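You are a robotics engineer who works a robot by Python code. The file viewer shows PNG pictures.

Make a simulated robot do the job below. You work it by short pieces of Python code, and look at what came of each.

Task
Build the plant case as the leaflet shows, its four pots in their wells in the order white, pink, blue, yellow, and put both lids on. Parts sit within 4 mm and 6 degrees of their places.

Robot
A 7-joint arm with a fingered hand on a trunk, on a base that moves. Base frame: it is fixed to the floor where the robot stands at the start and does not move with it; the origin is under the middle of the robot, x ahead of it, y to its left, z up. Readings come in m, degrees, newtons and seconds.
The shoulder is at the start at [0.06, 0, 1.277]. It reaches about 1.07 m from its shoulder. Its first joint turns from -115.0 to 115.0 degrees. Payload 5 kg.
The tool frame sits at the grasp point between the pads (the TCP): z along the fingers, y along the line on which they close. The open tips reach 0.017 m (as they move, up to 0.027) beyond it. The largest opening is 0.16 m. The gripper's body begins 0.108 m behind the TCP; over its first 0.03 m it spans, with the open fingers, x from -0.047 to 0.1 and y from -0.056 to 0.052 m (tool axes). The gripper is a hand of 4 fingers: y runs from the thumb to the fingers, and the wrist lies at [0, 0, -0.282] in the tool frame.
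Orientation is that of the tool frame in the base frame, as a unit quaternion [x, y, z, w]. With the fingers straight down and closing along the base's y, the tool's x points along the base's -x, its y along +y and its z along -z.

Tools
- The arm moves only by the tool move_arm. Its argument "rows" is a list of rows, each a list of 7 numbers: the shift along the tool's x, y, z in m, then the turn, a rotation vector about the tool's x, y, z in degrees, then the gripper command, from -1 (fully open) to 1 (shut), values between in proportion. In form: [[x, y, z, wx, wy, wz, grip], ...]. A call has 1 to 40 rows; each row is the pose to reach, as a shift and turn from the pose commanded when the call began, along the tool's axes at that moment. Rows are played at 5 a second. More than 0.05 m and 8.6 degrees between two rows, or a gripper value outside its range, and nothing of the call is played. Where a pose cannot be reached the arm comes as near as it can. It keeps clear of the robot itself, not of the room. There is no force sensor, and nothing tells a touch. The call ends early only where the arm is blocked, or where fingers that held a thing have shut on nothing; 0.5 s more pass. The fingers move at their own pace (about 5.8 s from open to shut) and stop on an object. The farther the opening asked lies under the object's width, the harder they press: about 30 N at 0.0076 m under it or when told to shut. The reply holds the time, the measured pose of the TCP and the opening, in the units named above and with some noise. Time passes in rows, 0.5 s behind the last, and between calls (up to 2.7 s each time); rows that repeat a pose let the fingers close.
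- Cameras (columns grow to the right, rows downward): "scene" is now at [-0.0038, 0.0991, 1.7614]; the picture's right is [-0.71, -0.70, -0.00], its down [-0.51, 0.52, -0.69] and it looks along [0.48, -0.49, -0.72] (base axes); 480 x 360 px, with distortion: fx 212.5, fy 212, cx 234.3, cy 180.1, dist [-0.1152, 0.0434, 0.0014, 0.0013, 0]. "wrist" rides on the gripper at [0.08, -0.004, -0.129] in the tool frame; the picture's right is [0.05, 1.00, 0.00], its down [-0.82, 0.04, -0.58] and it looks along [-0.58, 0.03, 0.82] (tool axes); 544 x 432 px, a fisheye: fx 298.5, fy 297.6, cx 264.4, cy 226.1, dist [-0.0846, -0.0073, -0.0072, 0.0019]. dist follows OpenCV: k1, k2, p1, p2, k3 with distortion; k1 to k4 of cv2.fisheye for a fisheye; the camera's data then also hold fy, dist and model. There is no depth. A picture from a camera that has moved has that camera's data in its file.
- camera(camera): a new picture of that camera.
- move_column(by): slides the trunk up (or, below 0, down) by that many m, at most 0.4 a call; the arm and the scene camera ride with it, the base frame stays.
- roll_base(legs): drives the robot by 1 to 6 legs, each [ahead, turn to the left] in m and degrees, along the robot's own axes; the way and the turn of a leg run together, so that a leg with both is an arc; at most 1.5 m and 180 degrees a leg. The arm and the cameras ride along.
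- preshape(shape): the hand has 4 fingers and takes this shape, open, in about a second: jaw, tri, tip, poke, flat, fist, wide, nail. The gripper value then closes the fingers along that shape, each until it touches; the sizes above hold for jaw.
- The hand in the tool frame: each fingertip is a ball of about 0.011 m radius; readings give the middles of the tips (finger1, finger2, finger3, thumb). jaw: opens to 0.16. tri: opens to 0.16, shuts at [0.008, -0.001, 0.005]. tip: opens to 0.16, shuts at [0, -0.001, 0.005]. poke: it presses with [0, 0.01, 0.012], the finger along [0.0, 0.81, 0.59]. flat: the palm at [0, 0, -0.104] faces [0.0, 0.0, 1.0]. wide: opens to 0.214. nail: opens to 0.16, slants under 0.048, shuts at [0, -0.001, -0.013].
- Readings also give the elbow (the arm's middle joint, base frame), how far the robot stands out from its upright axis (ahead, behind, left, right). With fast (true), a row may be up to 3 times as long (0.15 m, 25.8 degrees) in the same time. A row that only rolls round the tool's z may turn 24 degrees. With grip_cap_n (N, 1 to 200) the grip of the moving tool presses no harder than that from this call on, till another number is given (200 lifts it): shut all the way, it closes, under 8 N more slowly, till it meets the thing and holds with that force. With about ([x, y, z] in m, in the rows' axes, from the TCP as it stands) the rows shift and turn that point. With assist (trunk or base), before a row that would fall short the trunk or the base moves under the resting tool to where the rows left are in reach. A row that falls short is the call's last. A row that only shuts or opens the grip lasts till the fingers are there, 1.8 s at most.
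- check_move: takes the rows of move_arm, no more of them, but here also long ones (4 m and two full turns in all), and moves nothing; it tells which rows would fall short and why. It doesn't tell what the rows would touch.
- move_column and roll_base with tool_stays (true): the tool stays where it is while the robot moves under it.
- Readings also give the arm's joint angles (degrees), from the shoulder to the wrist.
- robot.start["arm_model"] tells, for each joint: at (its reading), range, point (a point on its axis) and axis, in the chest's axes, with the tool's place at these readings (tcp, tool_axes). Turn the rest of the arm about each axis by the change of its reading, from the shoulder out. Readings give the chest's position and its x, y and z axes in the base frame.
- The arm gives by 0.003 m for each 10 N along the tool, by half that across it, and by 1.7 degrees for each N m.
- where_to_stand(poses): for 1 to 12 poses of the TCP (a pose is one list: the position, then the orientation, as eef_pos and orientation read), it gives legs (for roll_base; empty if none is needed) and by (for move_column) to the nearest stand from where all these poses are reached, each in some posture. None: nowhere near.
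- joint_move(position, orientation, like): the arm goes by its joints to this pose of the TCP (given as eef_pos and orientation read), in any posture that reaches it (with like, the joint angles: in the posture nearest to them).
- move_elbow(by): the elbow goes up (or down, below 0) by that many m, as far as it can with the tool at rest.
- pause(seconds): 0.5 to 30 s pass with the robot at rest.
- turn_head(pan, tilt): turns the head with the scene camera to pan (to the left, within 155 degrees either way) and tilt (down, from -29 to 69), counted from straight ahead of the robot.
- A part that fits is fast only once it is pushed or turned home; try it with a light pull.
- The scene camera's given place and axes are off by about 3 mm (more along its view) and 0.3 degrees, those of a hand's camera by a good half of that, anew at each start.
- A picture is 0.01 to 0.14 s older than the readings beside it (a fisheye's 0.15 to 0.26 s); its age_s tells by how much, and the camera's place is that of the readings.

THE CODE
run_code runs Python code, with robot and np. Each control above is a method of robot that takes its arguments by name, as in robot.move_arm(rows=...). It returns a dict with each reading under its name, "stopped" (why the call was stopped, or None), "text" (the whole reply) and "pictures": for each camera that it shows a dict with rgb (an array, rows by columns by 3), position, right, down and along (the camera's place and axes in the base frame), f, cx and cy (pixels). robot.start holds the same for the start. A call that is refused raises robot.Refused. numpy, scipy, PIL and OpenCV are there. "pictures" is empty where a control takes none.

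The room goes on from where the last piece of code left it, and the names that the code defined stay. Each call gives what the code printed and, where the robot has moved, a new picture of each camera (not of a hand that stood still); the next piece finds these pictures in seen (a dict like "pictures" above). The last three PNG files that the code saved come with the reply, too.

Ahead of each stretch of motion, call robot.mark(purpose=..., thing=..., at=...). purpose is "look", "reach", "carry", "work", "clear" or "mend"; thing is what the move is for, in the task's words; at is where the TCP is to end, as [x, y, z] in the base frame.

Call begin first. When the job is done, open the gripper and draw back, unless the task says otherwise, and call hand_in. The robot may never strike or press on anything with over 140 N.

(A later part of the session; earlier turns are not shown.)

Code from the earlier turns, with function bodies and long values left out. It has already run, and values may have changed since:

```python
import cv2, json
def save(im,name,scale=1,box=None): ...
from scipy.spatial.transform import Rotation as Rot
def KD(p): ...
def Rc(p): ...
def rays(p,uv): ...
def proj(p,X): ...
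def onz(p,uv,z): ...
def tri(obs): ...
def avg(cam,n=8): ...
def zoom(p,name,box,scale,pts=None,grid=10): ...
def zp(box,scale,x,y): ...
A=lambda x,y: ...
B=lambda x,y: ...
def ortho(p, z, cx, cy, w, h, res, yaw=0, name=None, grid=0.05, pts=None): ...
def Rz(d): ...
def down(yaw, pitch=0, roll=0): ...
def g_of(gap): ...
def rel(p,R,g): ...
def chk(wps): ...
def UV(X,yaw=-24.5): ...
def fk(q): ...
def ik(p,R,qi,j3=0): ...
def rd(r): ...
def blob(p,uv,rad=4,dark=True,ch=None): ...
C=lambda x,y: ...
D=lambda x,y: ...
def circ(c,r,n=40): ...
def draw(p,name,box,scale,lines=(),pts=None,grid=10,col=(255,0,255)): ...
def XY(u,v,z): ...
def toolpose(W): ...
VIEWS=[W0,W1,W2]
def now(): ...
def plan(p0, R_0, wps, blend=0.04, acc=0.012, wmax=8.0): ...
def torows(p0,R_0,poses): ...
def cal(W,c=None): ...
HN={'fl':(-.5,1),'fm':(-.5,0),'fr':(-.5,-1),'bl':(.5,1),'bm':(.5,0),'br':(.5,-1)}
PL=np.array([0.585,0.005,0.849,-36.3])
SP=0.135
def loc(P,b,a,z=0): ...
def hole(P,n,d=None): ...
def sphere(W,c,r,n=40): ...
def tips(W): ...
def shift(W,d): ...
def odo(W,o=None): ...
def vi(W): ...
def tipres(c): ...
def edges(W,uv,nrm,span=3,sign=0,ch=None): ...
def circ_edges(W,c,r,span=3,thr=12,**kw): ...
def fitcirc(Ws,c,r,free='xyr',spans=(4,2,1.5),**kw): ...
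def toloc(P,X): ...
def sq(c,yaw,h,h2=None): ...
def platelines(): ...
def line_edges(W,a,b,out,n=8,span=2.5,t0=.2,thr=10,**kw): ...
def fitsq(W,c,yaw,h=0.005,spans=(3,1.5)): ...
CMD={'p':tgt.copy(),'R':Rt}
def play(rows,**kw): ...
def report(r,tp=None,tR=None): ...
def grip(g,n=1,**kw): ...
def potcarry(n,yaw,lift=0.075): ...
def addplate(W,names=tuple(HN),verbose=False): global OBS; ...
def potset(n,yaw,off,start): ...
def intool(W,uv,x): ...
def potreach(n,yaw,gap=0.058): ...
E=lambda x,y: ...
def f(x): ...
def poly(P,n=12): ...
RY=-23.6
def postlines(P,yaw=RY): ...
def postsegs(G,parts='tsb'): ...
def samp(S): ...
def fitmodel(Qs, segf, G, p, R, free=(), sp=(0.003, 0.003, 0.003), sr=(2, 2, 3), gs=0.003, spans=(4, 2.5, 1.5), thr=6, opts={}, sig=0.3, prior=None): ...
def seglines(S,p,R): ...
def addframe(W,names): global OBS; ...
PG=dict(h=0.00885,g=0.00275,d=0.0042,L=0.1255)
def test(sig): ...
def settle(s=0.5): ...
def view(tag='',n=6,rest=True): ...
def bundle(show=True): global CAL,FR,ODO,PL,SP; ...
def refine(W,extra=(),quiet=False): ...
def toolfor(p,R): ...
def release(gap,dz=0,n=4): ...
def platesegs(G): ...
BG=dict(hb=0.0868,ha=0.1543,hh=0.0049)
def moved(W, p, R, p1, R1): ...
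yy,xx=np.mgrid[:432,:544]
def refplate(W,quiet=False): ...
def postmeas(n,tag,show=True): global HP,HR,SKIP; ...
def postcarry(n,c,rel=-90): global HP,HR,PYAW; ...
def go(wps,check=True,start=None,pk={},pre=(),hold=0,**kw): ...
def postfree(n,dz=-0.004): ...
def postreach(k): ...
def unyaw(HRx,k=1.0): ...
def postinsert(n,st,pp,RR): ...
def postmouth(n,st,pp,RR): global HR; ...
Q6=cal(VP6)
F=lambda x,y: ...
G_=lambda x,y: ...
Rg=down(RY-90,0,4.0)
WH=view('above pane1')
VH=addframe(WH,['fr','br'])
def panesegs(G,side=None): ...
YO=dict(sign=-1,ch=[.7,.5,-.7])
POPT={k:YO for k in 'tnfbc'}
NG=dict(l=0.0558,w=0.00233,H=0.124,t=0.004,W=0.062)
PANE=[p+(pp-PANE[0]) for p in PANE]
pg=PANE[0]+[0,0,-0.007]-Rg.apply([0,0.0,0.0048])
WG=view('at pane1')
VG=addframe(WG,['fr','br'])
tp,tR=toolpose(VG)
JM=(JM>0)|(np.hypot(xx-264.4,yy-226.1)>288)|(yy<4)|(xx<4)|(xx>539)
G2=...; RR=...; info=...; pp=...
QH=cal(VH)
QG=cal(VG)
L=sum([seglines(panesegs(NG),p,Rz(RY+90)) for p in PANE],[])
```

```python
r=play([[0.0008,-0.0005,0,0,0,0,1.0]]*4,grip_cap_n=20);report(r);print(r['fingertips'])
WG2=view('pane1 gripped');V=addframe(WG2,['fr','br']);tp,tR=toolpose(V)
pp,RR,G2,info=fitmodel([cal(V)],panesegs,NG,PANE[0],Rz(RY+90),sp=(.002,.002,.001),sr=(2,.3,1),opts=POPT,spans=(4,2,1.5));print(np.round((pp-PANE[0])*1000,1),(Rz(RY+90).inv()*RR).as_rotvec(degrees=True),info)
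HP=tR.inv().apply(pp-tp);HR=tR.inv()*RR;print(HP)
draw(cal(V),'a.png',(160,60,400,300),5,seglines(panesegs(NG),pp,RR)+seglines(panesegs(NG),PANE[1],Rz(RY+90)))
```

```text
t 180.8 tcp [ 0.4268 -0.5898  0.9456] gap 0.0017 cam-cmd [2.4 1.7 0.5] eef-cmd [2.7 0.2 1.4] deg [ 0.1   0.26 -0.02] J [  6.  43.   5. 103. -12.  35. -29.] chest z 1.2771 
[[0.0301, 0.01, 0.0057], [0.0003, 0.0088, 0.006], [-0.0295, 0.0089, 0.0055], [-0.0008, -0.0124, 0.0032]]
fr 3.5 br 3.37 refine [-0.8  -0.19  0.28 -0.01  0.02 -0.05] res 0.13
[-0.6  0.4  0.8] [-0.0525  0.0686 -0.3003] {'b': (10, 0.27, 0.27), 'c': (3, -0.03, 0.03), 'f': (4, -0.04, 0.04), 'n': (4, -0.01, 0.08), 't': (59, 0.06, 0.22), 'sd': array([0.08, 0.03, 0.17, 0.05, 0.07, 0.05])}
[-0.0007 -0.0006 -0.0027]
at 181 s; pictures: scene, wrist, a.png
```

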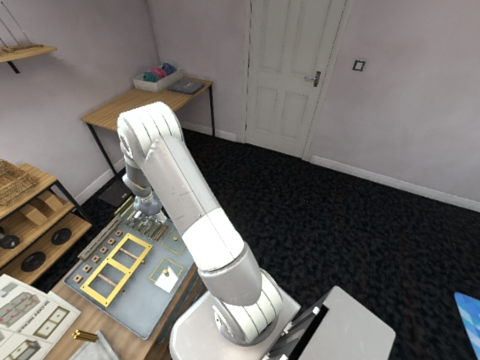

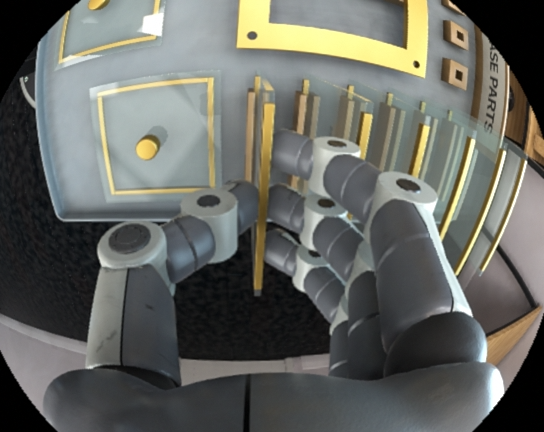

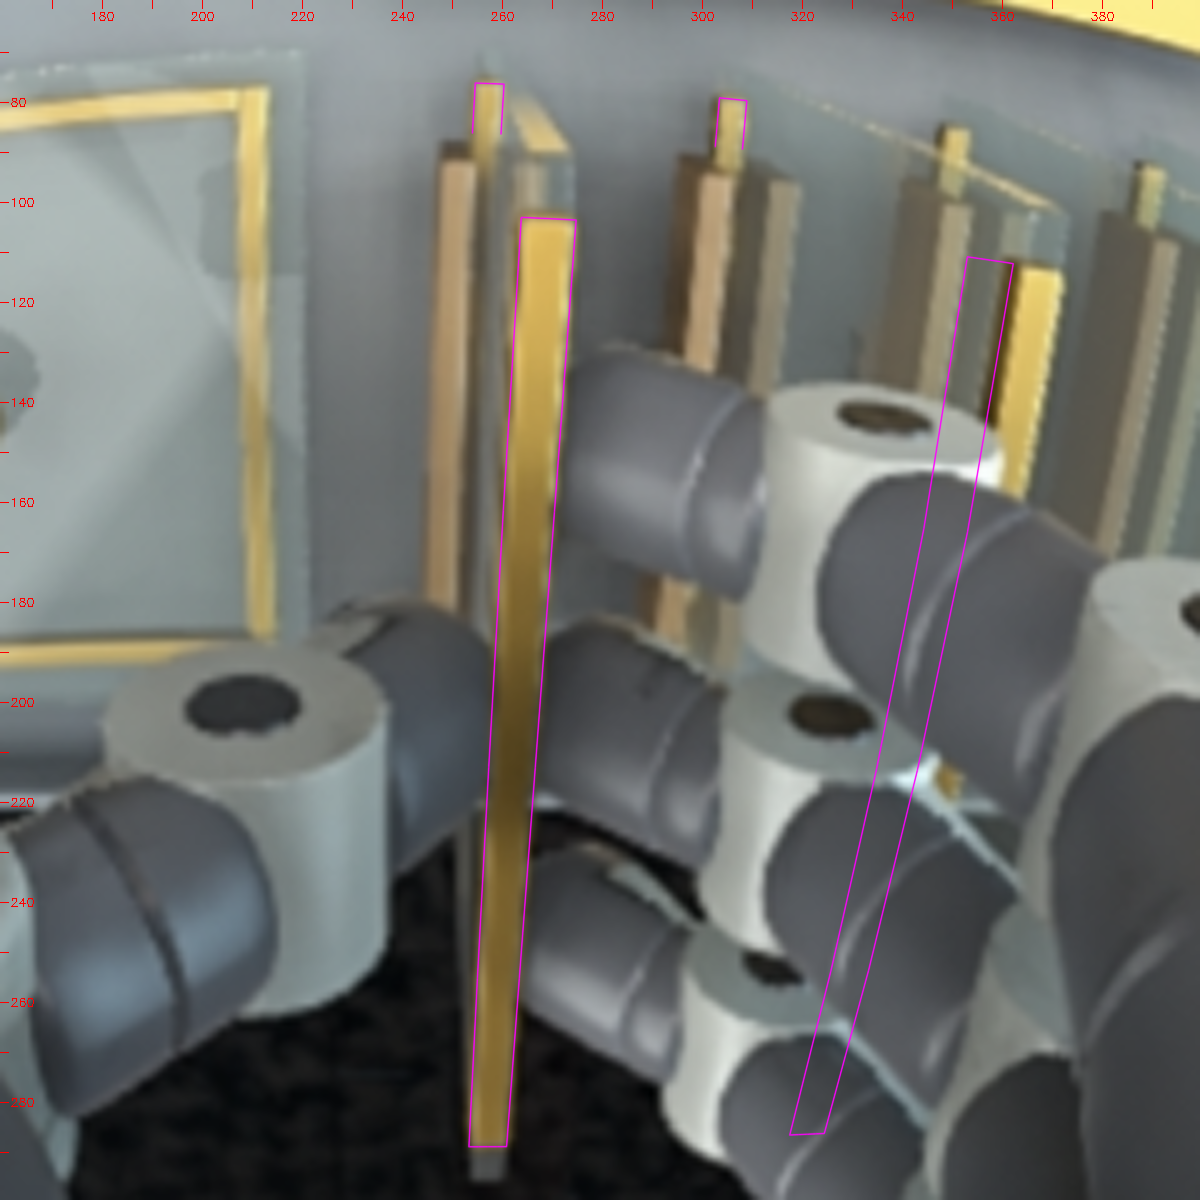

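```python
BAY={'BL':('bl','bm',-90),'BR':('bm','br',-90),'FL':('fl','fm',-90),'FR':('fm','fr',-90),'L':('fl','bl',0),'R':('fr','br',0)}
PTOP={n:hole(PL,n)+[0,0,0.1253] for n in HN}
def baypose(b,h):
    n,f,rel=BAY[b];d=PTOP[n]-PTOP[f];return (PTOP[n]+PTOP[f])/2+[0,0,NG['H']+h],Rz(np.degrees(np.arctan2(d[1],d[0])))
def panecarry(b,h=0.024):
    pt,Rt=toolfor(*baypose(b,h));u=UV(CMD['p'])[0]
    robot.mark(purpose='carry',thing='pane',at=list(pt-[0,0,0.125+h]))
    go([dict(p=CMD['p']+[0,0,0.028],v=0.01),dict(p=CMD['p']+[0,0,0.09],b=0.035),dict(p=XY(min(u[0],0.74)-0.02,-0.16,1.13),b=0.1,v=0.04),dict(p=pt+[0,0,0.018],R=Rt,b=0.009,v=0.04),dict(p=pt,v=0.008)],hold=3,pk=dict(acc=0.009))
    return view('hover '+b)
CMD['p']=CMD['p']+[0.001,0.0005,0.0005]
W=panecarry('BL')
zoom(W,'a.png',(200,30,340,190),7)
```

```text
t 186.9 tcp [0.6818 0.0203 1.1155] gap 0.0017 cam-cmd [ 0.9  0.4 -1.1] eef-cmd [-0.3  0.1 -0.3] deg [ 0.29 -0.04  0.14] J [-57.  44.  10.  71. -32.  74.  40.] chest z 1.2771
at 187 s; pictures: scene, wrist, a.png
```

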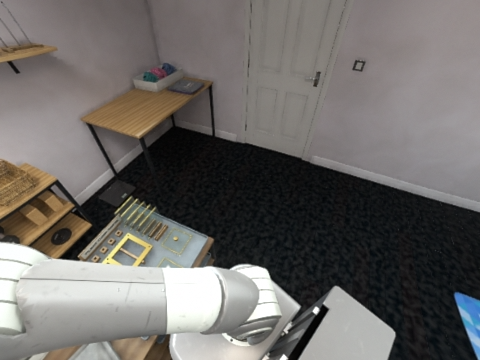

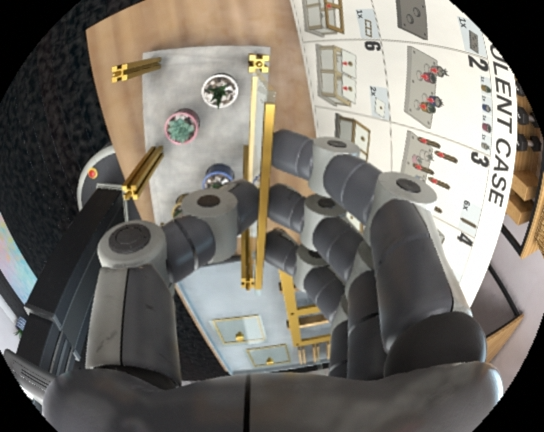

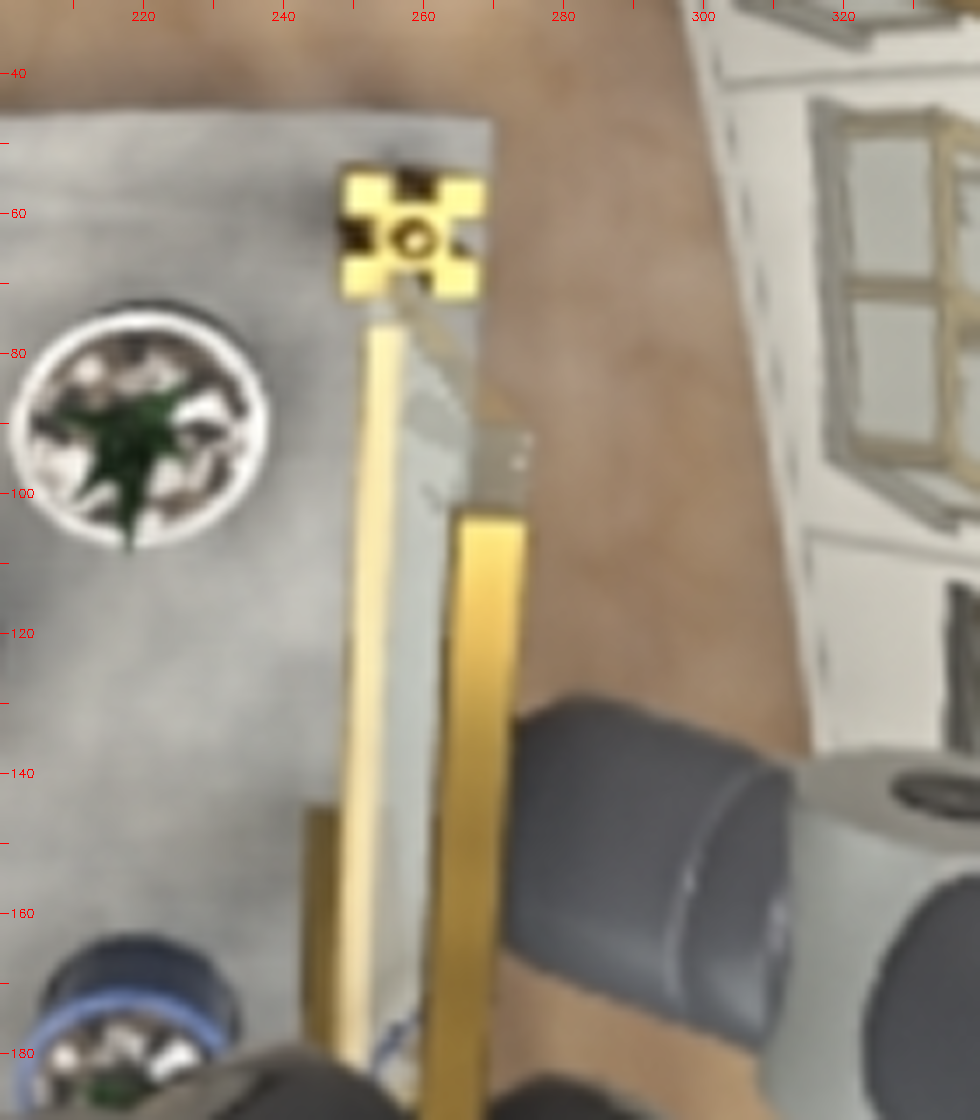

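```python
PD={n:np.zeros(3) for n in HN};PD['bl'][:2]=[.0003,0];PD['fl'][:2]=[.0,-.0003];PD['bm'][:2]=[-.0002,-.0003];PD['fm'][:2]=[.0004,0];PD['br'][:2]=[-.0001,-.0002];PD['fr'][:2]=[.0005,-.0005]
PZ=0.1255
def ptop(n): return loc(PL,*(np.array([HN[n][0]*SP,HN[n][1]*SP,PZ])+PD[n]))
def casesegs(G):
    S=platesegs(BG);h=G['h'];g=PG['g']
    for n in HN:
        c=np.array([HN[n][0]*SP,HN[n][1]*SP,G['z']])+PD[n]
        for k in range(4):
            R=Rz(90*k).as_matrix()
            for s in(1,-1): S.append((c+R@[h,s*g,0],c+R@[h,s*h,0],R@[1,0,0],3,.3,'p'))
    return S
CG=dict(h=0.0089,z=PZ)
def refcase(W,free=('h',),mask=None,quiet=False):
    Q=cal(W);Q['mask']=JM if mask is None else mask
    pp,RR,G2,info=fitmodel([Q],casesegs,CG,PL[:3],Rz(PL[3]),free=free,gs=0.0004,sp=(.001,.001,.001),sr=(.08,.08,.12),spans=(3,2,1.5),opts={'p':dict(sign=-1,ch=[.7,.6,-.5]),'e':dict(sign=-1)},thr=10)
    if not quiet: print('case',np.round((pp-PL[:3])*1000,1),np.round((RR*Rz(-PL[3])).as_rotvec(degrees=True),2),{k:round(float(v)*1000,2) for k,v in G2.items()},info)
    V=moved(W,pp,RR,PL[:3],Rz(PL[3]));V['h']=G2['h'];return V
def postdev(V,names=tuple(HN),mask=None):
    Q=cal(V);Q['mask']=JM if mask is None else mask;out={}
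    for n in names:
        uv=proj(Q,ptop(n))[0]
        if not(10<uv[0]<534 and 10<uv[1]<360) or Q['mask'][int(uv[1]),int(uv[0])]: continue
        G=dict(PG);G['h']=V.get('h',0.0089)
        pp,RR,G2,info=fitmodel([Q],lambda G:[s for s in postsegs(G,'t') if abs(s[0]).max()>0.006],G,ptop(n),Rz(PL[3]),sp=(.001,.001,.00005),sr=(.05,.05,2),spans=(1.5,1.25),opts={'t':dict(sign=-1,ch=[.7,.6,-.5])})
        out[n]=Rz(-PL[3]).apply(pp-ptop(n));print(n,np.round(out[n][:2]*1000,2),info['t'],end=' | ')
    print();return out
def panesegs2(G):
    l,w,H,t=G['l'],G['w'],G['H'],G['t'];A_=np.array;S=[s for s in panesegs(G) if s[5]!='b']
    for s in(1,-1): S.append((A_([-0.033,s*w,-H+t]),A_([l,s*w,-H+t]),A_([0,s,0.]),22,.03,'b'))
    return S
def panemeas(b,W,show=True,segs=None):
    global HP,HR
    n,f,_=BAY[b];V=refcase(W);tp,tR=toolpose(V);dv=postdev(V)
    for k in HN: PTOP[k]=ptop(k)
    if n in dv and np.linalg.norm(dv[n])<0.0015: PTOP[n]=PTOP[n]+Rz(PL[3]).apply(dv[n])
    pp,RR,G2,info=fitmodel([cal(V)],segs or panesegs2,NG,tp+tR.apply(HP),tR*HR,sp=(.002,.002,.001),sr=(3,2,2),opts=POPT,spans=(4,2.5,1.5))
    HP=tR.inv().apply(pp-tp);HR=tR.inv()*RR;c,Rb=baypose(b,-NG['H'])
    cs=Rb.inv().apply(pp+RR.apply([[.062,0,-NG['H']],[-.062,0,-NG['H']],[0,0,0]])-c)*1000-[[62,0,0],[-62,0,0],[0,0,0]]
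    print('near',np.round(cs[0],1),'far',np.round(cs[1],1),'top',np.round(cs[2],1),'rot',np.round((Rb.inv()*RR).as_rotvec(degrees=True),2),'HP',np.round(HP*1000,1),'true-cmd',np.round((tp-CMD['p'])*1000,1));print('  ',info)
    if show: draw(cal(V),'a.png',(215,35,315,150),9,seglines(panesegs2(NG),pp,RR)+seglines(casesegs(CG),PL[:3],Rz(PL[3]))+[pp+RR.apply(sq([0,0,z],0,.062,.002)) for z in(0,-NG['H'])])
    return (tp,tR),pp,RR,cs
st,pp,RR,cs=panemeas('BL',W)
V=refcase(W,free=('h','z'));draw(cal(V),'b.png',(100,35,300,300),4.5,seglines(casesegs(CG),PL[:3],Rz(PL[3])))
```

```text
case [ 0.8 -0.3 -1.1] [ 0.09 -0.03 -0.12] {'h': 8.67, 'z': 125.5} {'e': (49, -0.07, 0.14), 'p': (95, 0.0, 0.26), 'sd': array([0.09, 0.09, 0.16, 0.04, 0.04, 0.03, 0.04])}
fl [ 0.26 -0.07] (32, -0.03, 0.08) | fm [-0.57 -0.56] (32, -0.29, 0.29) | bl [-0.04  0.13] (32, 0.03, 0.12) | br [-0.35  0.87] (27, -0.14, 0.17) | 
near [ 1.4  4.1 23.6] far [ 1.4  2.4 23.2] top [  1.    0.4 147.3] rot [ 1.31 -0.2   0.78] HP [-1.  -0.4 -2.4] true-cmd [ 0.2  1.4 -0.1]
   {'b': (44, 0.41, 0.41), 'c': (3, -0.07, 0.07), 'f': (4, -0.07, 0.07), 'n': (4, -0.02, 0.03), 't': (51, 0.61, 0.61), 'sd': array([0.08, 0.04, 0.19, 0.03, 0.08, 0.06])}
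case [ 0.8 -0.3 -1. ] [ 0.09 -0.03 -0.12] {'h': 8.67, 'z': 125.38} {'e': (49, -0.06, 0.13), 'p': (95, 0.01, 0.26), 'sd': array([0.1 , 0.09, 0.31, 0.04, 0.05, 0.03, 0.04, 0.3 ])}
at 187 s; pictures: a.png, b.png
```

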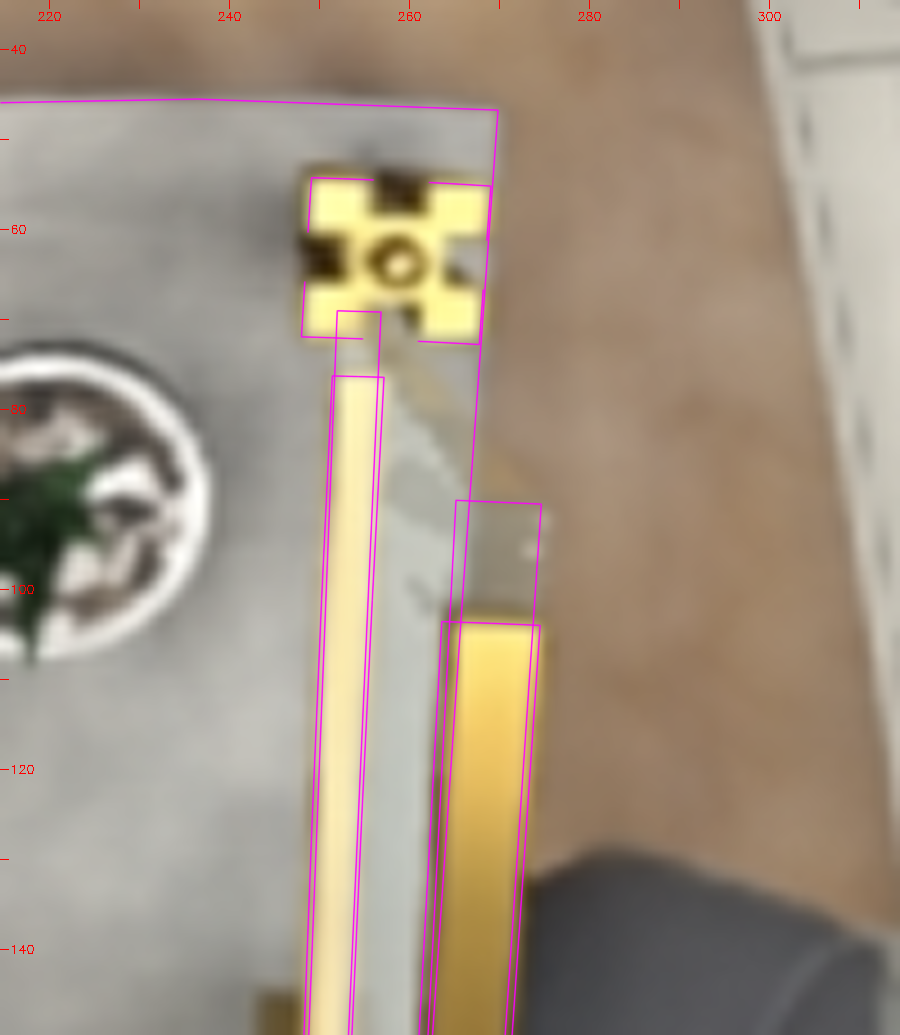

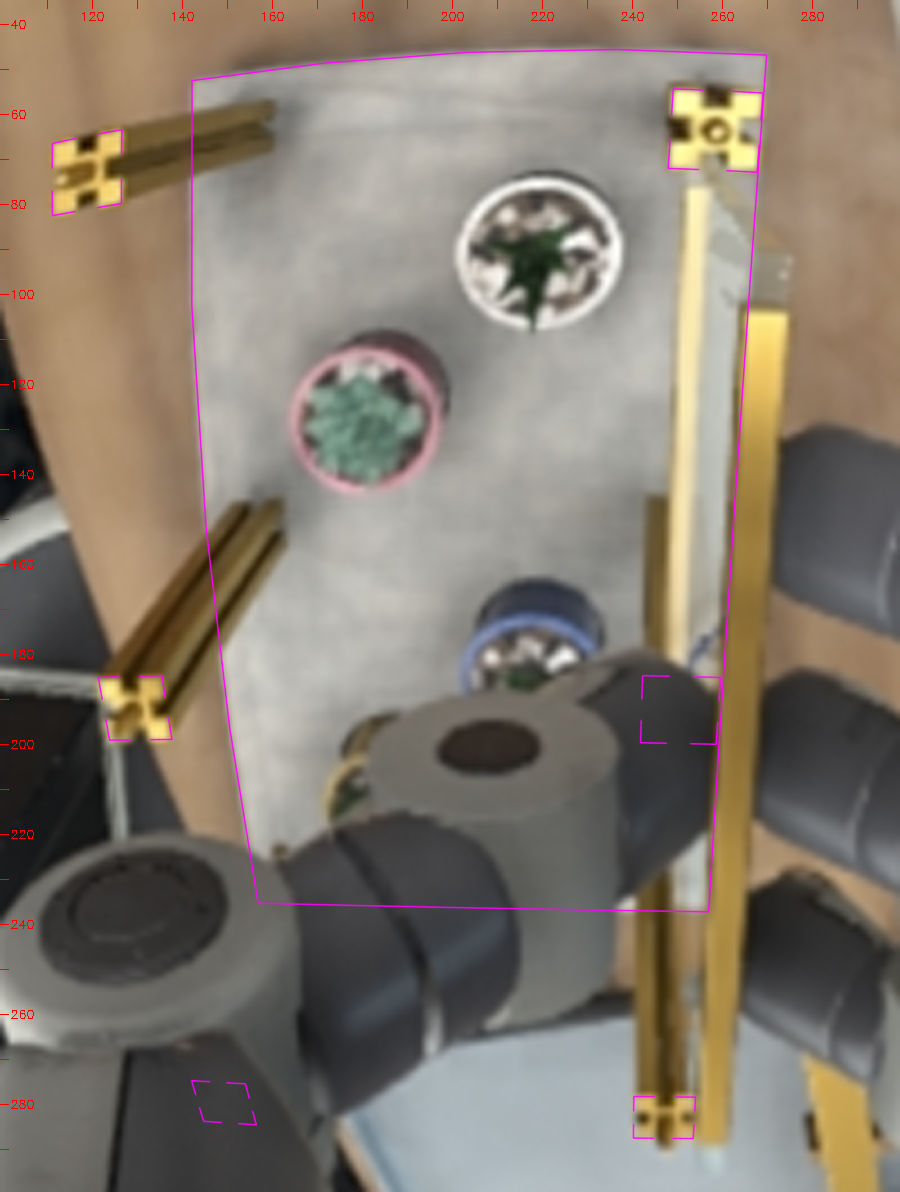

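```python
NG['wb']=0.0021;NG['w']=0.0022
def panesegs2(G):
    l,w,H,t=G['l'],G['wb'],G['H'],G['t'];A_=np.array;S=[s for s in panesegs(G) if s[5]!='b']
    for s in(1,-1): S.append((A_([-0.033,s*w,-H+t]),A_([l,s*w,-H+t]),A_([0,s,0.]),22,.03,'b'))
    return S
def panemeas(b,W,show=True,segs=None):
    global HP,HR
    n,f,_=BAY[b];V=refcase(W);tp,tR=toolpose(V);dv=postdev(V)
    for k in HN: PTOP[k]=ptop(k)
    if n in dv and np.linalg.norm(dv[n])<0.0015: PTOP[n]=PTOP[n]+Rz(PL[3]).apply(dv[n])
    pp,RR,G2,info=fitmodel([cal(V)],segs or panesegs2,NG,tp+tR.apply(HP),tR*HR,free=('w','wb'),gs=0.0002,sp=(.002,.002,.001),sr=(3,2,2),opts=POPT,spans=(4,2.5,1.5))
    HP=tR.inv().apply(pp-tp);HR=tR.inv()*RR;c,Rb=baypose(b,-NG['H'])
    cs=Rb.inv().apply(pp+RR.apply([[.062,0,-NG['H']],[-.062,0,-NG['H']],[0,0,0]])-c)*1000-[[62,0,0],[-62,0,0],[0,0,0]]
    print('near',np.round(cs[0],1),'far',np.round(cs[1],1),'top',np.round(cs[2],1),'rot',np.round((Rb.inv()*RR).as_rotvec(degrees=True),2),'HP',np.round(HP*1000,1),'true-cmd',np.round((tp-CMD['p'])*1000,1));print('  ',{k:v for k,v in info.items() if k!='sd'},round(G2['w']*1000,2),round(G2['wb']*1000,2))
    if show: draw(cal(V),'a.png',(215,35,315,150),7,seglines(panesegs2(G2),pp,RR)+seglines([s for s in casesegs(CG) if s[5]=='p'],PL[:3],Rz(PL[3]))+[pp+RR.apply(sq([0,0,-NG['H']],0,.062,.002))])
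    return (tp,tR),pp,RR,cs
st,pp,RR,cs=panemeas('BL',W,False)
def panelow(b,st,h=0.004):
    pt,Rt=toolfor(*baypose(b,h));dz=st[0][2]-pt[2]
    go([dict(p=pt+[0,0,dz*0.6],R=Rt,v=0.006,b=0.003),dict(p=pt,v=0.006)],start=st,hold=3)
    return panemeas(b,view('low '+b))
st,pp,RR,cs=panelow('BL',st);zoom(VIEWS[-1],'b.png',(238,48,283,93),18)
```

```text
case [ 0.8 -0.3 -1.1] [ 0.09 -0.03 -0.12] {'h': 8.67, 'z': 125.5} {'e': (49, -0.07, 0.14), 'p': (95, 0.0, 0.26), 'sd': array([0.09, 0.09, 0.16, 0.04, 0.04, 0.03, 0.04])}
fl [ 0.26 -0.07] (32, -0.03, 0.08) | fm [-0.57 -0.56] (32, -0.29, 0.29) | bl [-0.04  0.13] (32, 0.03, 0.12) | br [-0.35  0.87] (27, -0.14, 0.17) | 
near [ 1.5  3.7 23.8] far [ 1.5  2.8 23.3] top [  1.1   0.3 147.5] rot [ 1.35 -0.22  0.44] HP [-0.9 -0.3 -2.5] true-cmd [ 0.2  1.4 -0.1]
   {'b': (44, 0.01, 0.16), 'c': (3, 0.0, 0.03), 'f': (4, 0.02, 0.11), 'n': (4, -0.02, 0.02), 't': (60, 0.01, 0.27)} 1.94 1.95
t 188.4 tcp [0.6798 0.0185 1.0964] gap 0.0012 cam-cmd [-0.7 -0.2 -0.8] eef-cmd [ 0.1 -0.7 -0. ] deg [-0.03  0.01  0.19] J [-58.  45.   9.  73. -32.  71.  43.] chest z 1.2771 
case [ 0.5 -0.2 -0. ] [ 0.06 -0.09  0.04] {'h': 8.7, 'z': 125.5} {'e': (56, -0.14, 0.2), 'p': (95, 0.04, 0.26), 'sd': array([0.08, 0.09, 0.13, 0.04, 0.04, 0.03, 0.04])}
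fl [ 0.38 -0.06] (32, -0.06, 0.11) | fm [-0.56 -0.28] (32, -0.11, 0.11) | bl [-0.16  0.02] (32, -0.08, 0.19) | br [0.17 0.66] (26, -0.08, 0.18) | 
near [-2.5 -0.1  2.7] far [-2.5 -0.2  3.7] top [ -1.4   0.3 127.2] rot [-0.22  0.5   0.02] HP [-0.8 -0.5 -2.5] true-cmd [-0.9  0.3 -0.9]
   {'b': (44, 0.08, 0.15), 'c': (3, -0.0, 0.01), 'f': (4, -0.0, 0.02), 'n': (4, -0.0, 0.02), 't': (60, 0.0, 0.29)} 1.96 1.87
at 188 s; pictures: scene, wrist, a.png, b.png
```

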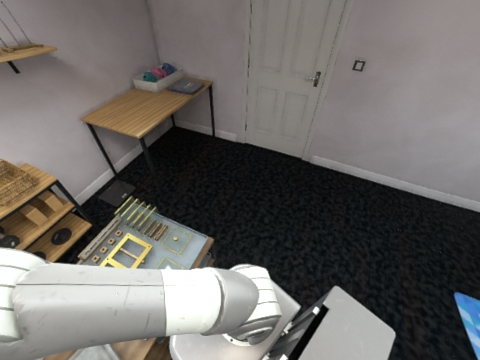

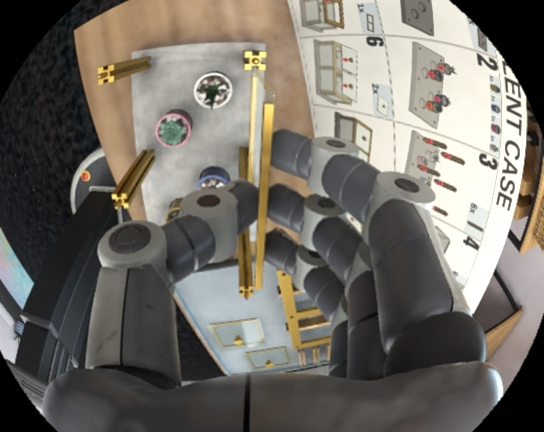

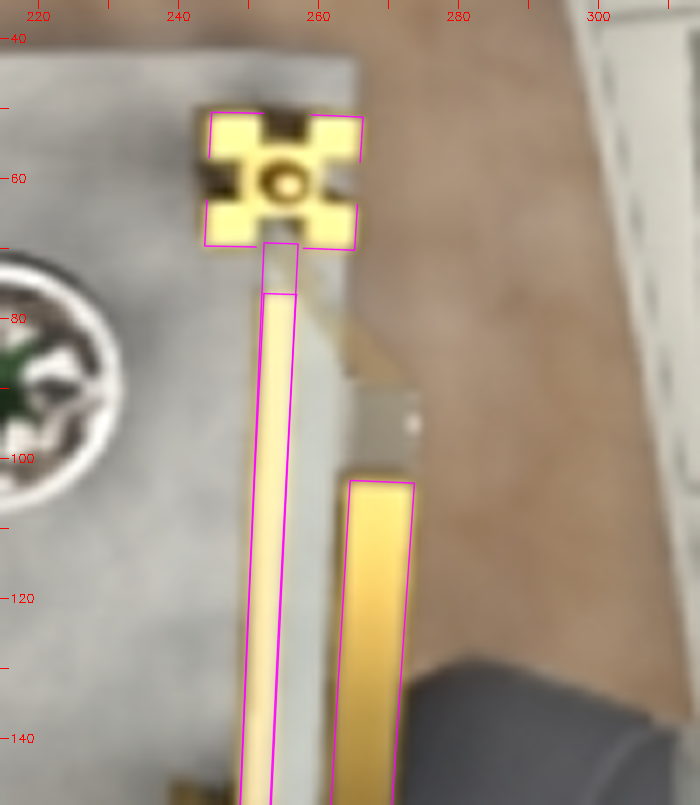

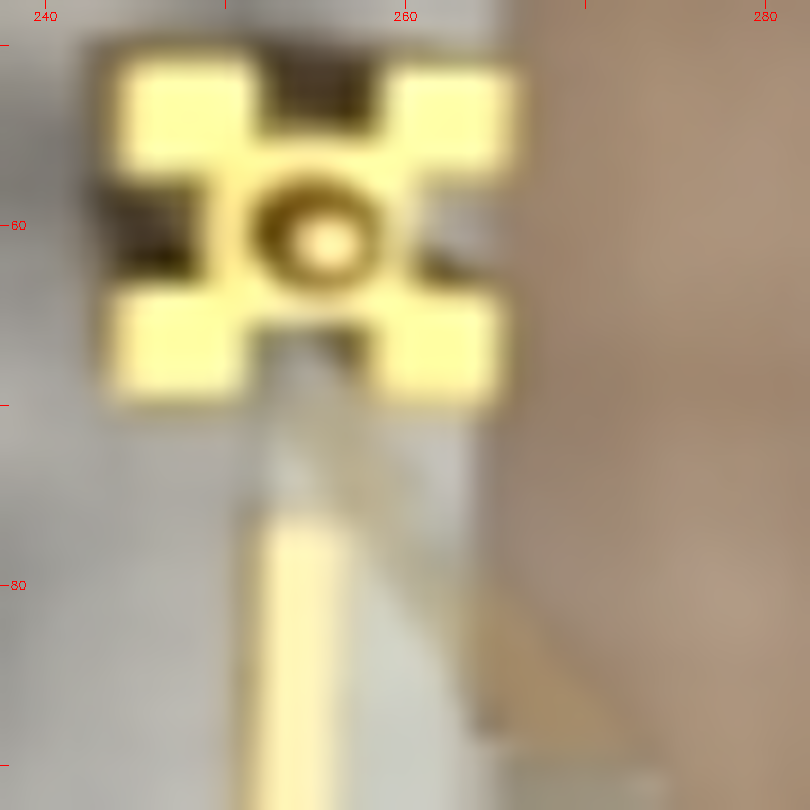

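```python
def paneenter(b,st,cs,depth=0.004):
    c,Rb=baypose(b,0);m=(cs[0]+cs[1])/2000;d=-Rb.apply([m[0],m[1],0]);dz=-m[2]-depth
    go([dict(p=CMD['p']+d+[0,0,-0.0003],v=0.002,b=0.0004),dict(p=CMD['p']+d+[0,0,dz],v=0.0022)],hold=2)
    return panemeas(b,view('enter '+b))
st,pp,RR,cs=paneenter('BL',st,cs);zoom(VIEWS[-1],'b.png',(238,48,283,93),18)
```

```text
t 190.0 tcp [0.6828 0.0223 1.0891] gap 0.0012 cam-cmd [ 0.8  1.5 -0.8] eef-cmd [-0.2 -0.4  0.1] deg [-0.1  0.1  0.2] J [-58.  46.   9.  72. -32.  71.  44.] chest z 1.2771 
case [ 1.1  0.5 -0.2] [ 0.01 -0.09 -0.13] {'h': 8.66, 'z': 125.5} {'e': (56, -0.05, 0.12), 'p': (87, 0.05, 0.25), 'sd': array([0.08, 0.08, 0.15, 0.04, 0.04, 0.03, 0.04])}
fl [ 0.24 -0.03] (32, -0.05, 0.11) | fm [-0.47 -0.24] (29, -0.16, 0.16) | bl [-0.08  0.11] (32, -0.03, 0.09) | br [-0.87  1.68] (25, -0.1, 0.13) | 
near [ 0.3  0.4 -5.2] far [ 0.3 -0.  -3.1] top [  2.4   0.2 119.8] rot [0.   0.97 0.21] HP [-0.8 -0.4 -2.2] true-cmd [ 0.1  1.2 -0.8]
   {'b': (44, -0.01, 0.2), 'c': (3, -0.0, 0.01), 'f': (4, -0.01, 0.02), 'n': (4, -0.01, 0.02), 't': (60, 0.06, 0.25)} 1.96 1.94
at 190 s; pictures: scene, wrist, a.png, b.png
```

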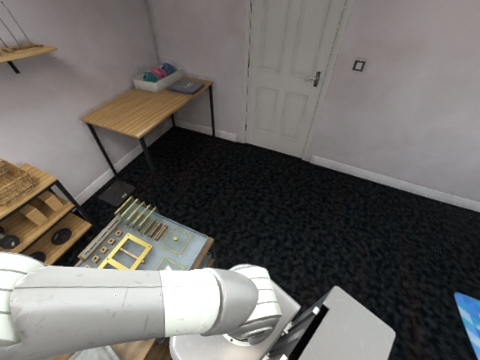

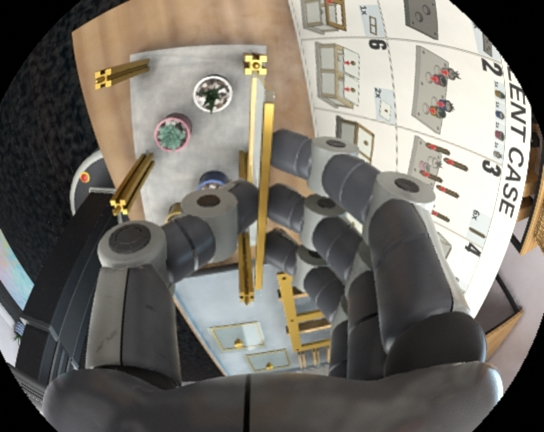

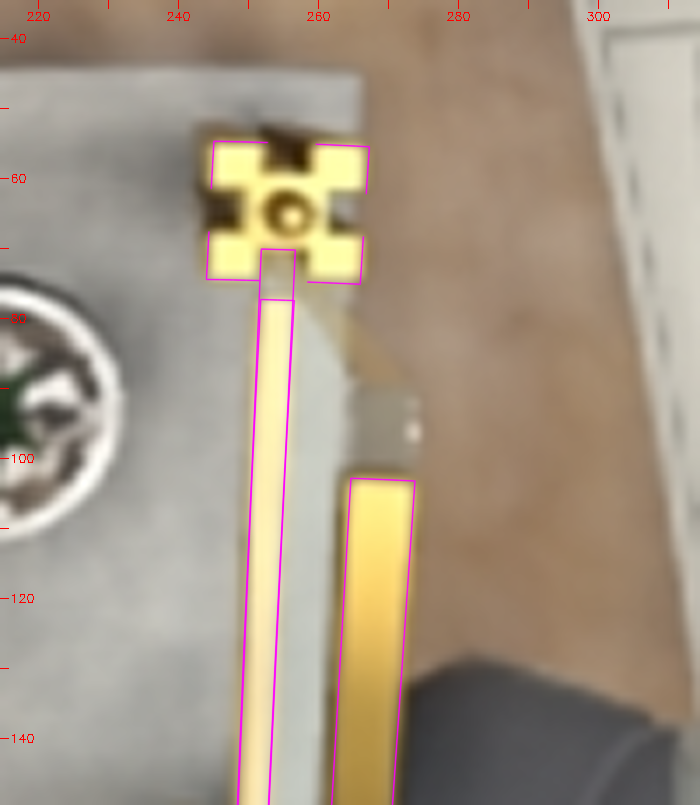

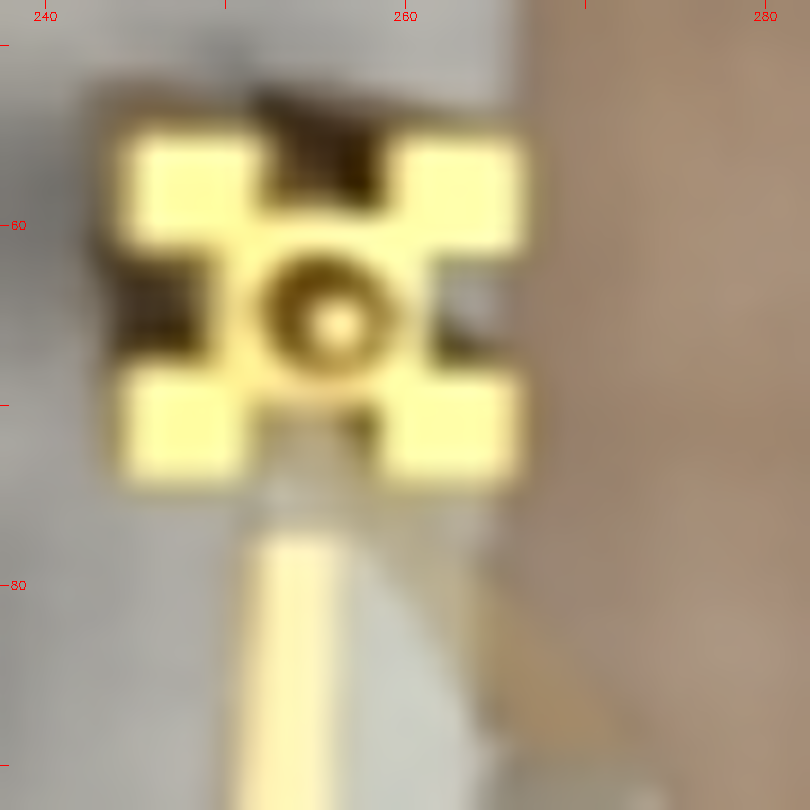

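```python
def paneslide(b,st,h,k=0.7,v=0.012,hold=1):
    pt,Rt=toolfor(*baypose(b,h));Rt=st[1]*Rot.from_rotvec((st[1].inv()*Rt).as_rotvec()*k)
    go([dict(p=np.r_[pt[:2],st[0][2]-0.012],R=Rt,v=0.005,b=0.004),dict(p=pt,v=v)],start=st,hold=hold)
robot.mark(purpose='work',thing='pane',at=list(toolfor(*baypose('BL',-0.1255))[0]))
paneslide('BL',st,-0.06,hold=2)
st,pp,RR,cs=panemeas('BL',view('half BL'))
```

```text
t 191.9 tcp [0.6825 0.0196 1.0328] gap 0.0012 cam-cmd [ 1.7  0.7 -1.3] eef-cmd [ 0.7 -0.1 -0.8] deg [-0.15  0.02  0.37] J [-58.  49.   9.  75. -31.  63.  47.] chest z 1.2771 
case [ 1.3  0.4 -1.7] [ 0.09 -0.02  0.01] {'h': 8.62, 'z': 125.5} {'e': (47, -0.03, 0.12), 'p': (69, -0.0, 0.15), 'sd': array([0.09, 0.07, 0.11, 0.03, 0.04, 0.03, 0.04])}
fl [ 0.11 -0.  ] (32, -0.1, 0.12) | bl [-0.03 -0.06] (32, 0.01, 0.08) | br [0.57 0.04] (20, -0.03, 0.1) | 
near [ -0.7  -0.4 -59.4] far [ -0.7  -1.  -58.8] top [-0.2 -0.7 64.9] rot [0.01 0.24 0.27] HP [-0.8 -0.4 -2. ] true-cmd [0.4 0.5 0.3]
   {'b': (44, 0.01, 0.23), 'c': (2, 0.01, 0.05), 'f': (4, 0.0, 0.02), 'n': (4, -0.0, 0.04), 't': (59, 0.0, 0.24)} 1.99 1.93
at 192 s; pictures: scene, wrist, a.png
```

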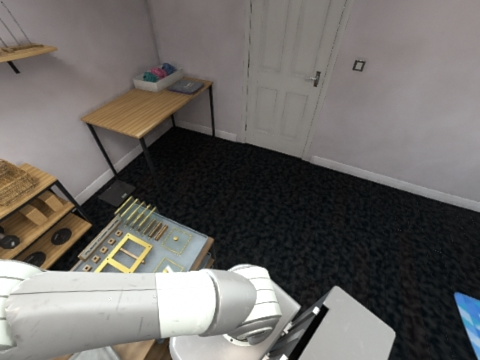

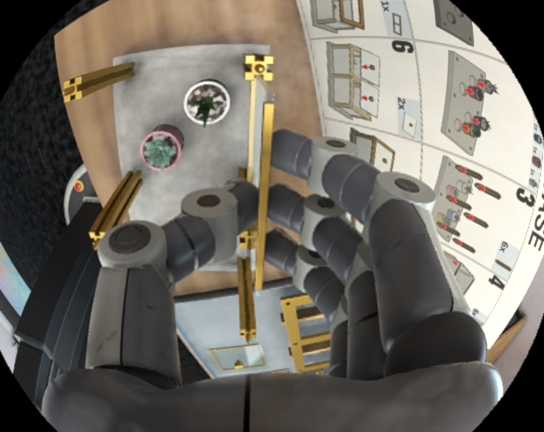

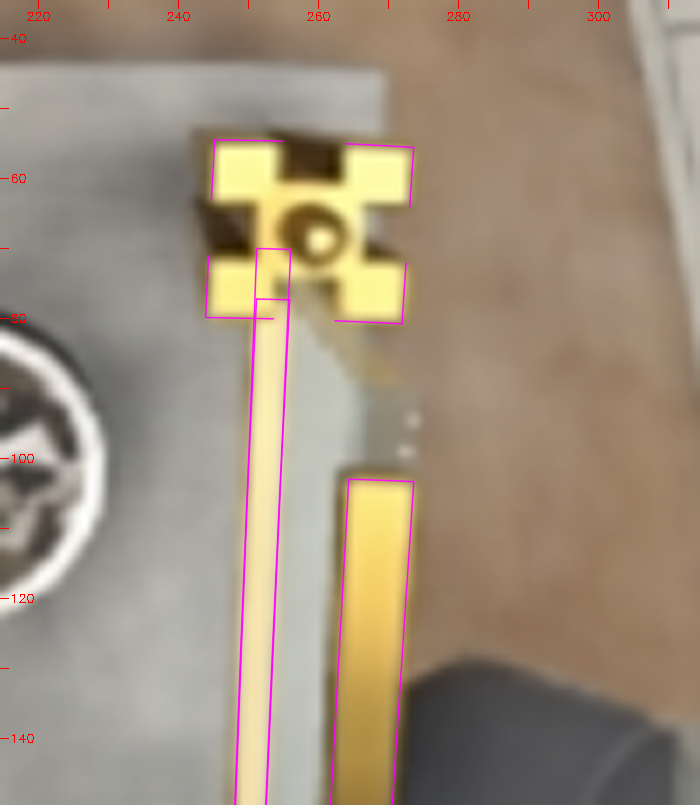

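```python
def panesegs3(G):
    l,w,H,t=G['l'],G['wb'],G['H'],G['t'];A_=np.array;S=[s for s in panesegs(G) if s[5] not in 'bc']
    for s in(1,-1): S.append((A_([-0.033,s*w,-H+t]),A_([0.035,s*w,-H+t]),A_([0,s,0.]),18,.03,'b'))
    return S
pt,Rt=toolfor(*baypose('BL',-0.1255));pt[:2]=0.5*(pt[:2]+st[0][:2])
go([dict(p=pt+[0,0,0.006],v=0.014),dict(p=pt-[0,0,0.004],v=0.004)],start=st,hold=2)
st,pp,RR,cs=panemeas('BL',view('down BL'),segs=panesegs3)
```

```text
t 194.0 tcp [0.6809 0.0212 0.9671] gap 0.0011 cam-cmd [0.3 1.7 3.4] eef-cmd [0.2 0.2 4.7] deg [-0.26 -0.06  0.27] J [-58.  55.   8.  75. -30.  56.  51.] chest z 1.2779 
case [-0.2  0.1 -0.5] [-0.03  0.02  0.02] {'h': 8.74, 'z': 125.5} {'e': (49, 0.08, 0.14), 'p': (80, -0.12, 0.35), 'sd': array([0.07, 0.06, 0.08, 0.03, 0.03, 0.02, 0.03])}
fl [ 0.27 -0.01] (30, -0.3, 0.3) | bl [-0.02 -0.13] (32, 0.22, 0.22) | bm [ 0.01 -0.18] (32, -0.09, 0.22) | 
near [  -2.4    0.3 -127.5] far [  -2.4    0.5 -124.6] top [ 0.6  0.2 -2.1] rot [ 0.09  1.37 -0.08] HP [-1.3 -0.3 -1.8] true-cmd [0.5 1.5 4. ]
   {'b': (36, -0.02, 0.2), 'f': (4, -0.0, 0.01), 'n': (4, 0.02, 0.04), 't': (60, -0.01, 0.21)} 2.08 2.07
at 194 s; pictures: scene, wrist, a.png
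```

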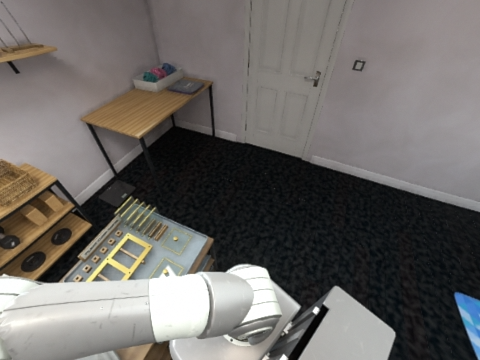

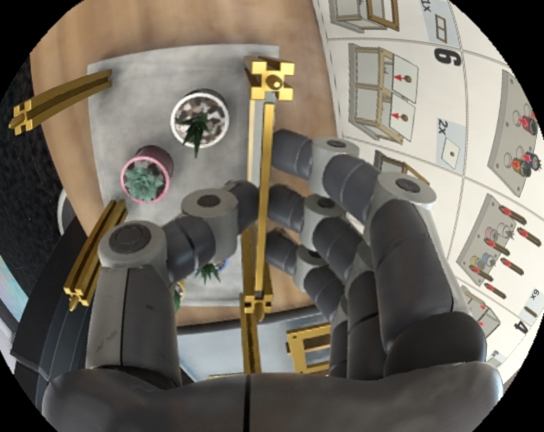

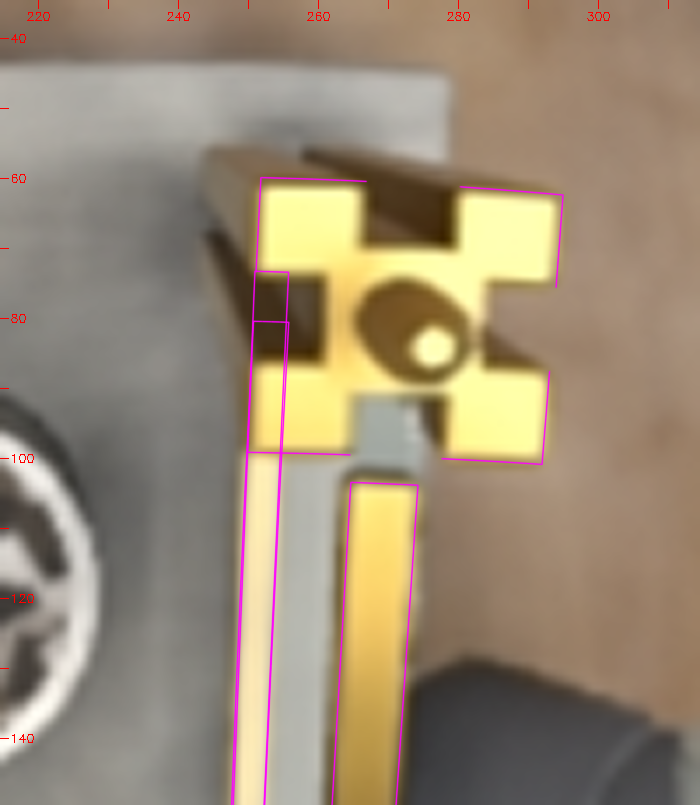

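```python
z0=st[0][2];go([dict(p=CMD['p']+[0,0,0.0065],v=0.005)],hold=2)
st,pp,RR,cs=panemeas('BL',view('pull BL'),show=False,segs=panesegs3);print('rise',(st[0][2]-z0)*1000)
```

```text
t 194.9 tcp [0.6811 0.0198 0.9683] gap 0.0010 cam-cmd [ 0.5  0.3 -2. ] eef-cmd [ 0.7 -0.2 -0.6] deg [-0.21 -0.01  0.26] J [-58.  55.   8.  76. -30.  56.  51.] chest z 1.2771 
case [ 1.  -0.1 -1. ] [ 0.01 -0.04  0.01] {'h': 8.83, 'z': 125.5} {'e': (49, 0.1, 0.25), 'p': (79, -0.12, 0.27), 'sd': array([0.08, 0.06, 0.07, 0.03, 0.03, 0.02, 0.03])}
fl [0.09 0.01] (32, -0.22, 0.22) | bl [-0.05  0.  ] (28, 0.2, 0.2) | bm [0.08 0.  ] (32, -0.07, 0.18) | 
near [  -2.     0.2 -125.4] far [  -1.9    0.2 -124.4] top [-0.9  0.3 -0.9] rot [-0.01  0.49 -0.01] HP [-1.3 -0.3 -1.5] true-cmd [-0.4  0.4 -1.1]
   {'b': (36, 0.01, 0.21), 'f': (4, 0.02, 0.02), 'n': (4, 0.0, 0.01), 't': (60, -0.01, 0.26)} 2.07 2.01
rise 1.4738869543609034
at 195 s; pictures: scene, wrist
```

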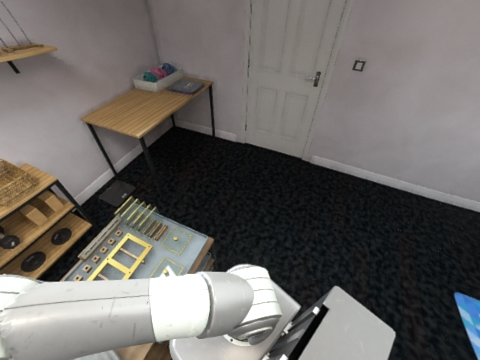

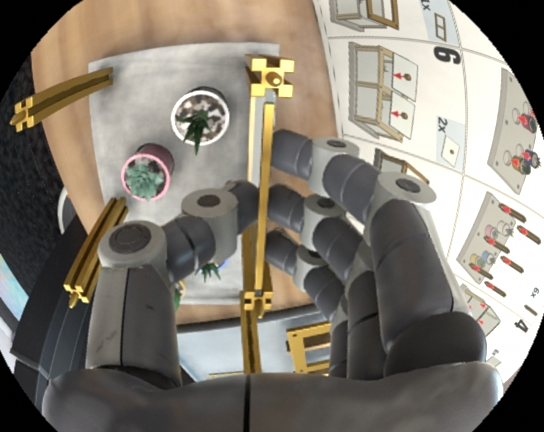

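```python
z0=st[0][2];go([dict(p=CMD['p']+[0,0,0.0025],v=0.005)],hold=2)
st,pp,RR,cs=panemeas('BL',view('pull BL'),show=False,segs=panesegs3);print('rise',(st[0][2]-z0)*1000)
```

```text
t 195.6 tcp [0.6804 0.0207 0.9716] gap 0.0010 cam-cmd [-0.3  1.2 -1.1] eef-cmd [-0.3 -0.6 -0.9] deg [-0.06  0.02  0.22] J [-58.  54.   8.  76. -30.  56.  50.] chest z 1.2771 
case [-0.2  1.  -0.4] [ 0.09 -0.03 -0.09] {'h': 8.72, 'z': 125.5} {'e': (48, 0.02, 0.15), 'p': (80, -0.14, 0.35), 'sd': array([0.07, 0.06, 0.08, 0.03, 0.03, 0.02, 0.03])}
fl [ 0.2  -0.13] (29, -0.29, 0.29) | bl [-0.02 -0.03] (32, 0.23, 0.23) | bm [-0.01  0.09] (32, -0.17, 0.24) | 
near [  -1.9    0.3 -123.1] far [  -1.9   -0.1 -121.8] top [-0.5  0.1  1.6] rot [0.01 0.62 0.16] HP [-1.4 -0.3 -1.2] true-cmd [-0.   0.6 -0.8]
   {'b': (36, 0.04, 0.22), 'f': (4, 0.0, 0.01), 'n': (4, 0.0, 0.02), 't': (60, -0.02, 0.27)} 2.1 1.98
rise 2.7464566286266034
at 196 s; pictures: scene, wrist
```

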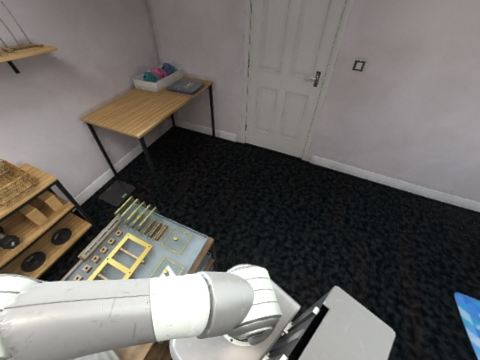

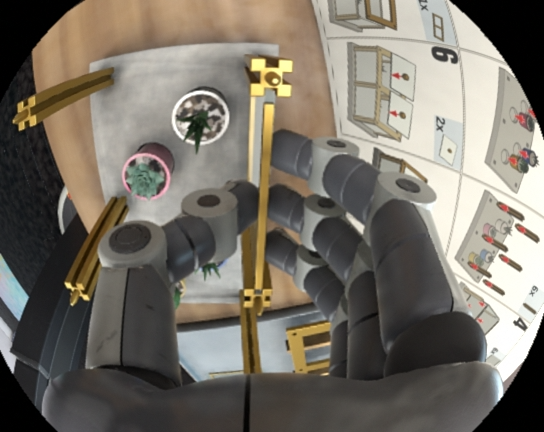

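```python
zn=CMD['p'][2]-0.0045
go([dict(p=np.r_[CMD['p'][:2],zn-0.0085],v=0.005)],hold=2)
st,pp,RR,cs=panemeas('BL',view('press BL'),show=False,segs=panesegs3);z0=st[0][2]
go([dict(p=np.r_[CMD['p'][:2],zn+0.0035],v=0.006)],hold=2)
st,pp,RR,cs=panemeas('BL',view('pull BL'),show=False,segs=panesegs3);print('rise',(st[0][2]-z0)*1000)
```

```text
t 196.7 tcp [0.6814 0.0205 0.9682] gap 0.0013 cam-cmd [0.8 1.  8.5] eef-cmd [0.7 0.3 8.5] deg [-0.23 -0.35  0.36] J [-58.  55.   8.  75. -30.  56.  51.] chest z 1.2778 
case [ 0.7 -0.7  0.6] [-0.02 -0.11  0.08] {'h': 8.71, 'z': 125.5} {'e': (48, 0.01, 0.14), 'p': (78, -0.08, 0.31), 'sd': array([0.07, 0.06, 0.07, 0.03, 0.03, 0.02, 0.03])}
fl [ 0.37 -0.02] (32, -0.29, 0.29) | bl [-0.04 -0.04] (32, 0.28, 0.28) | bm [ 0.12 -0.1 ] (30, -0.1, 0.15) | 
near [  -4.1    0.2 -129.3] far [  -4.1    0.5 -125.1] top [ 0.1  0.1 -3.3] rot [ 0.12  1.95 -0.17] HP [-1.7 -0.1 -0.9] true-cmd [0.3 1.5 7.6]
   {'b': (36, 0.03, 0.24), 'f': (4, 0.01, 0.01), 'n': (4, 0.0, 0.01), 't': (60, -0.02, 0.19)} 2.1 2.07
t 197.8 tcp [0.6797 0.0195 0.9702] gap 0.0008 cam-cmd [-0.9 -0.  -1.5] eef-cmd [-0.8 -0.2 -1.4] deg [-0.12  0.09  0.31] J [-58.  54.   8.  76. -30.  56.  50.] chest z 1.2779 
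case [-0.7 -0.9  0.1] [ 0.11 -0.04  0.05] {'h': 8.68, 'z': 125.5} {'e': (49, 0.1, 0.18), 'p': (79, -0.1, 0.25), 'sd': array([0.07, 0.06, 0.07, 0.03, 0.03, 0.02, 0.03])}
fl [ 0.63 -0.01] (29, -0.28, 0.28) | bl [-0.04 -0.01] (32, 0.26, 0.26) | bm [ 0.2  -0.07] (31, -0.16, 0.19) | 
near [  -3.     0.2 -126.1] far [  -3.     0.4 -123.6] top [-0.4  0.1 -0.9] rot [ 0.09  1.19 -0.11] HP [-1.6 -0.2 -0.6] true-cmd [-0.1  1.  -1.7]
   {'b': (36, 0.05, 0.25), 'f': (4, 0.0, 0.01), 'n': (4, 0.0, 0.02), 't': (60, -0.0, 0.25)} 2.11 1.98
rise 2.69100852987747
at 198 s; pictures: scene, wrist
```

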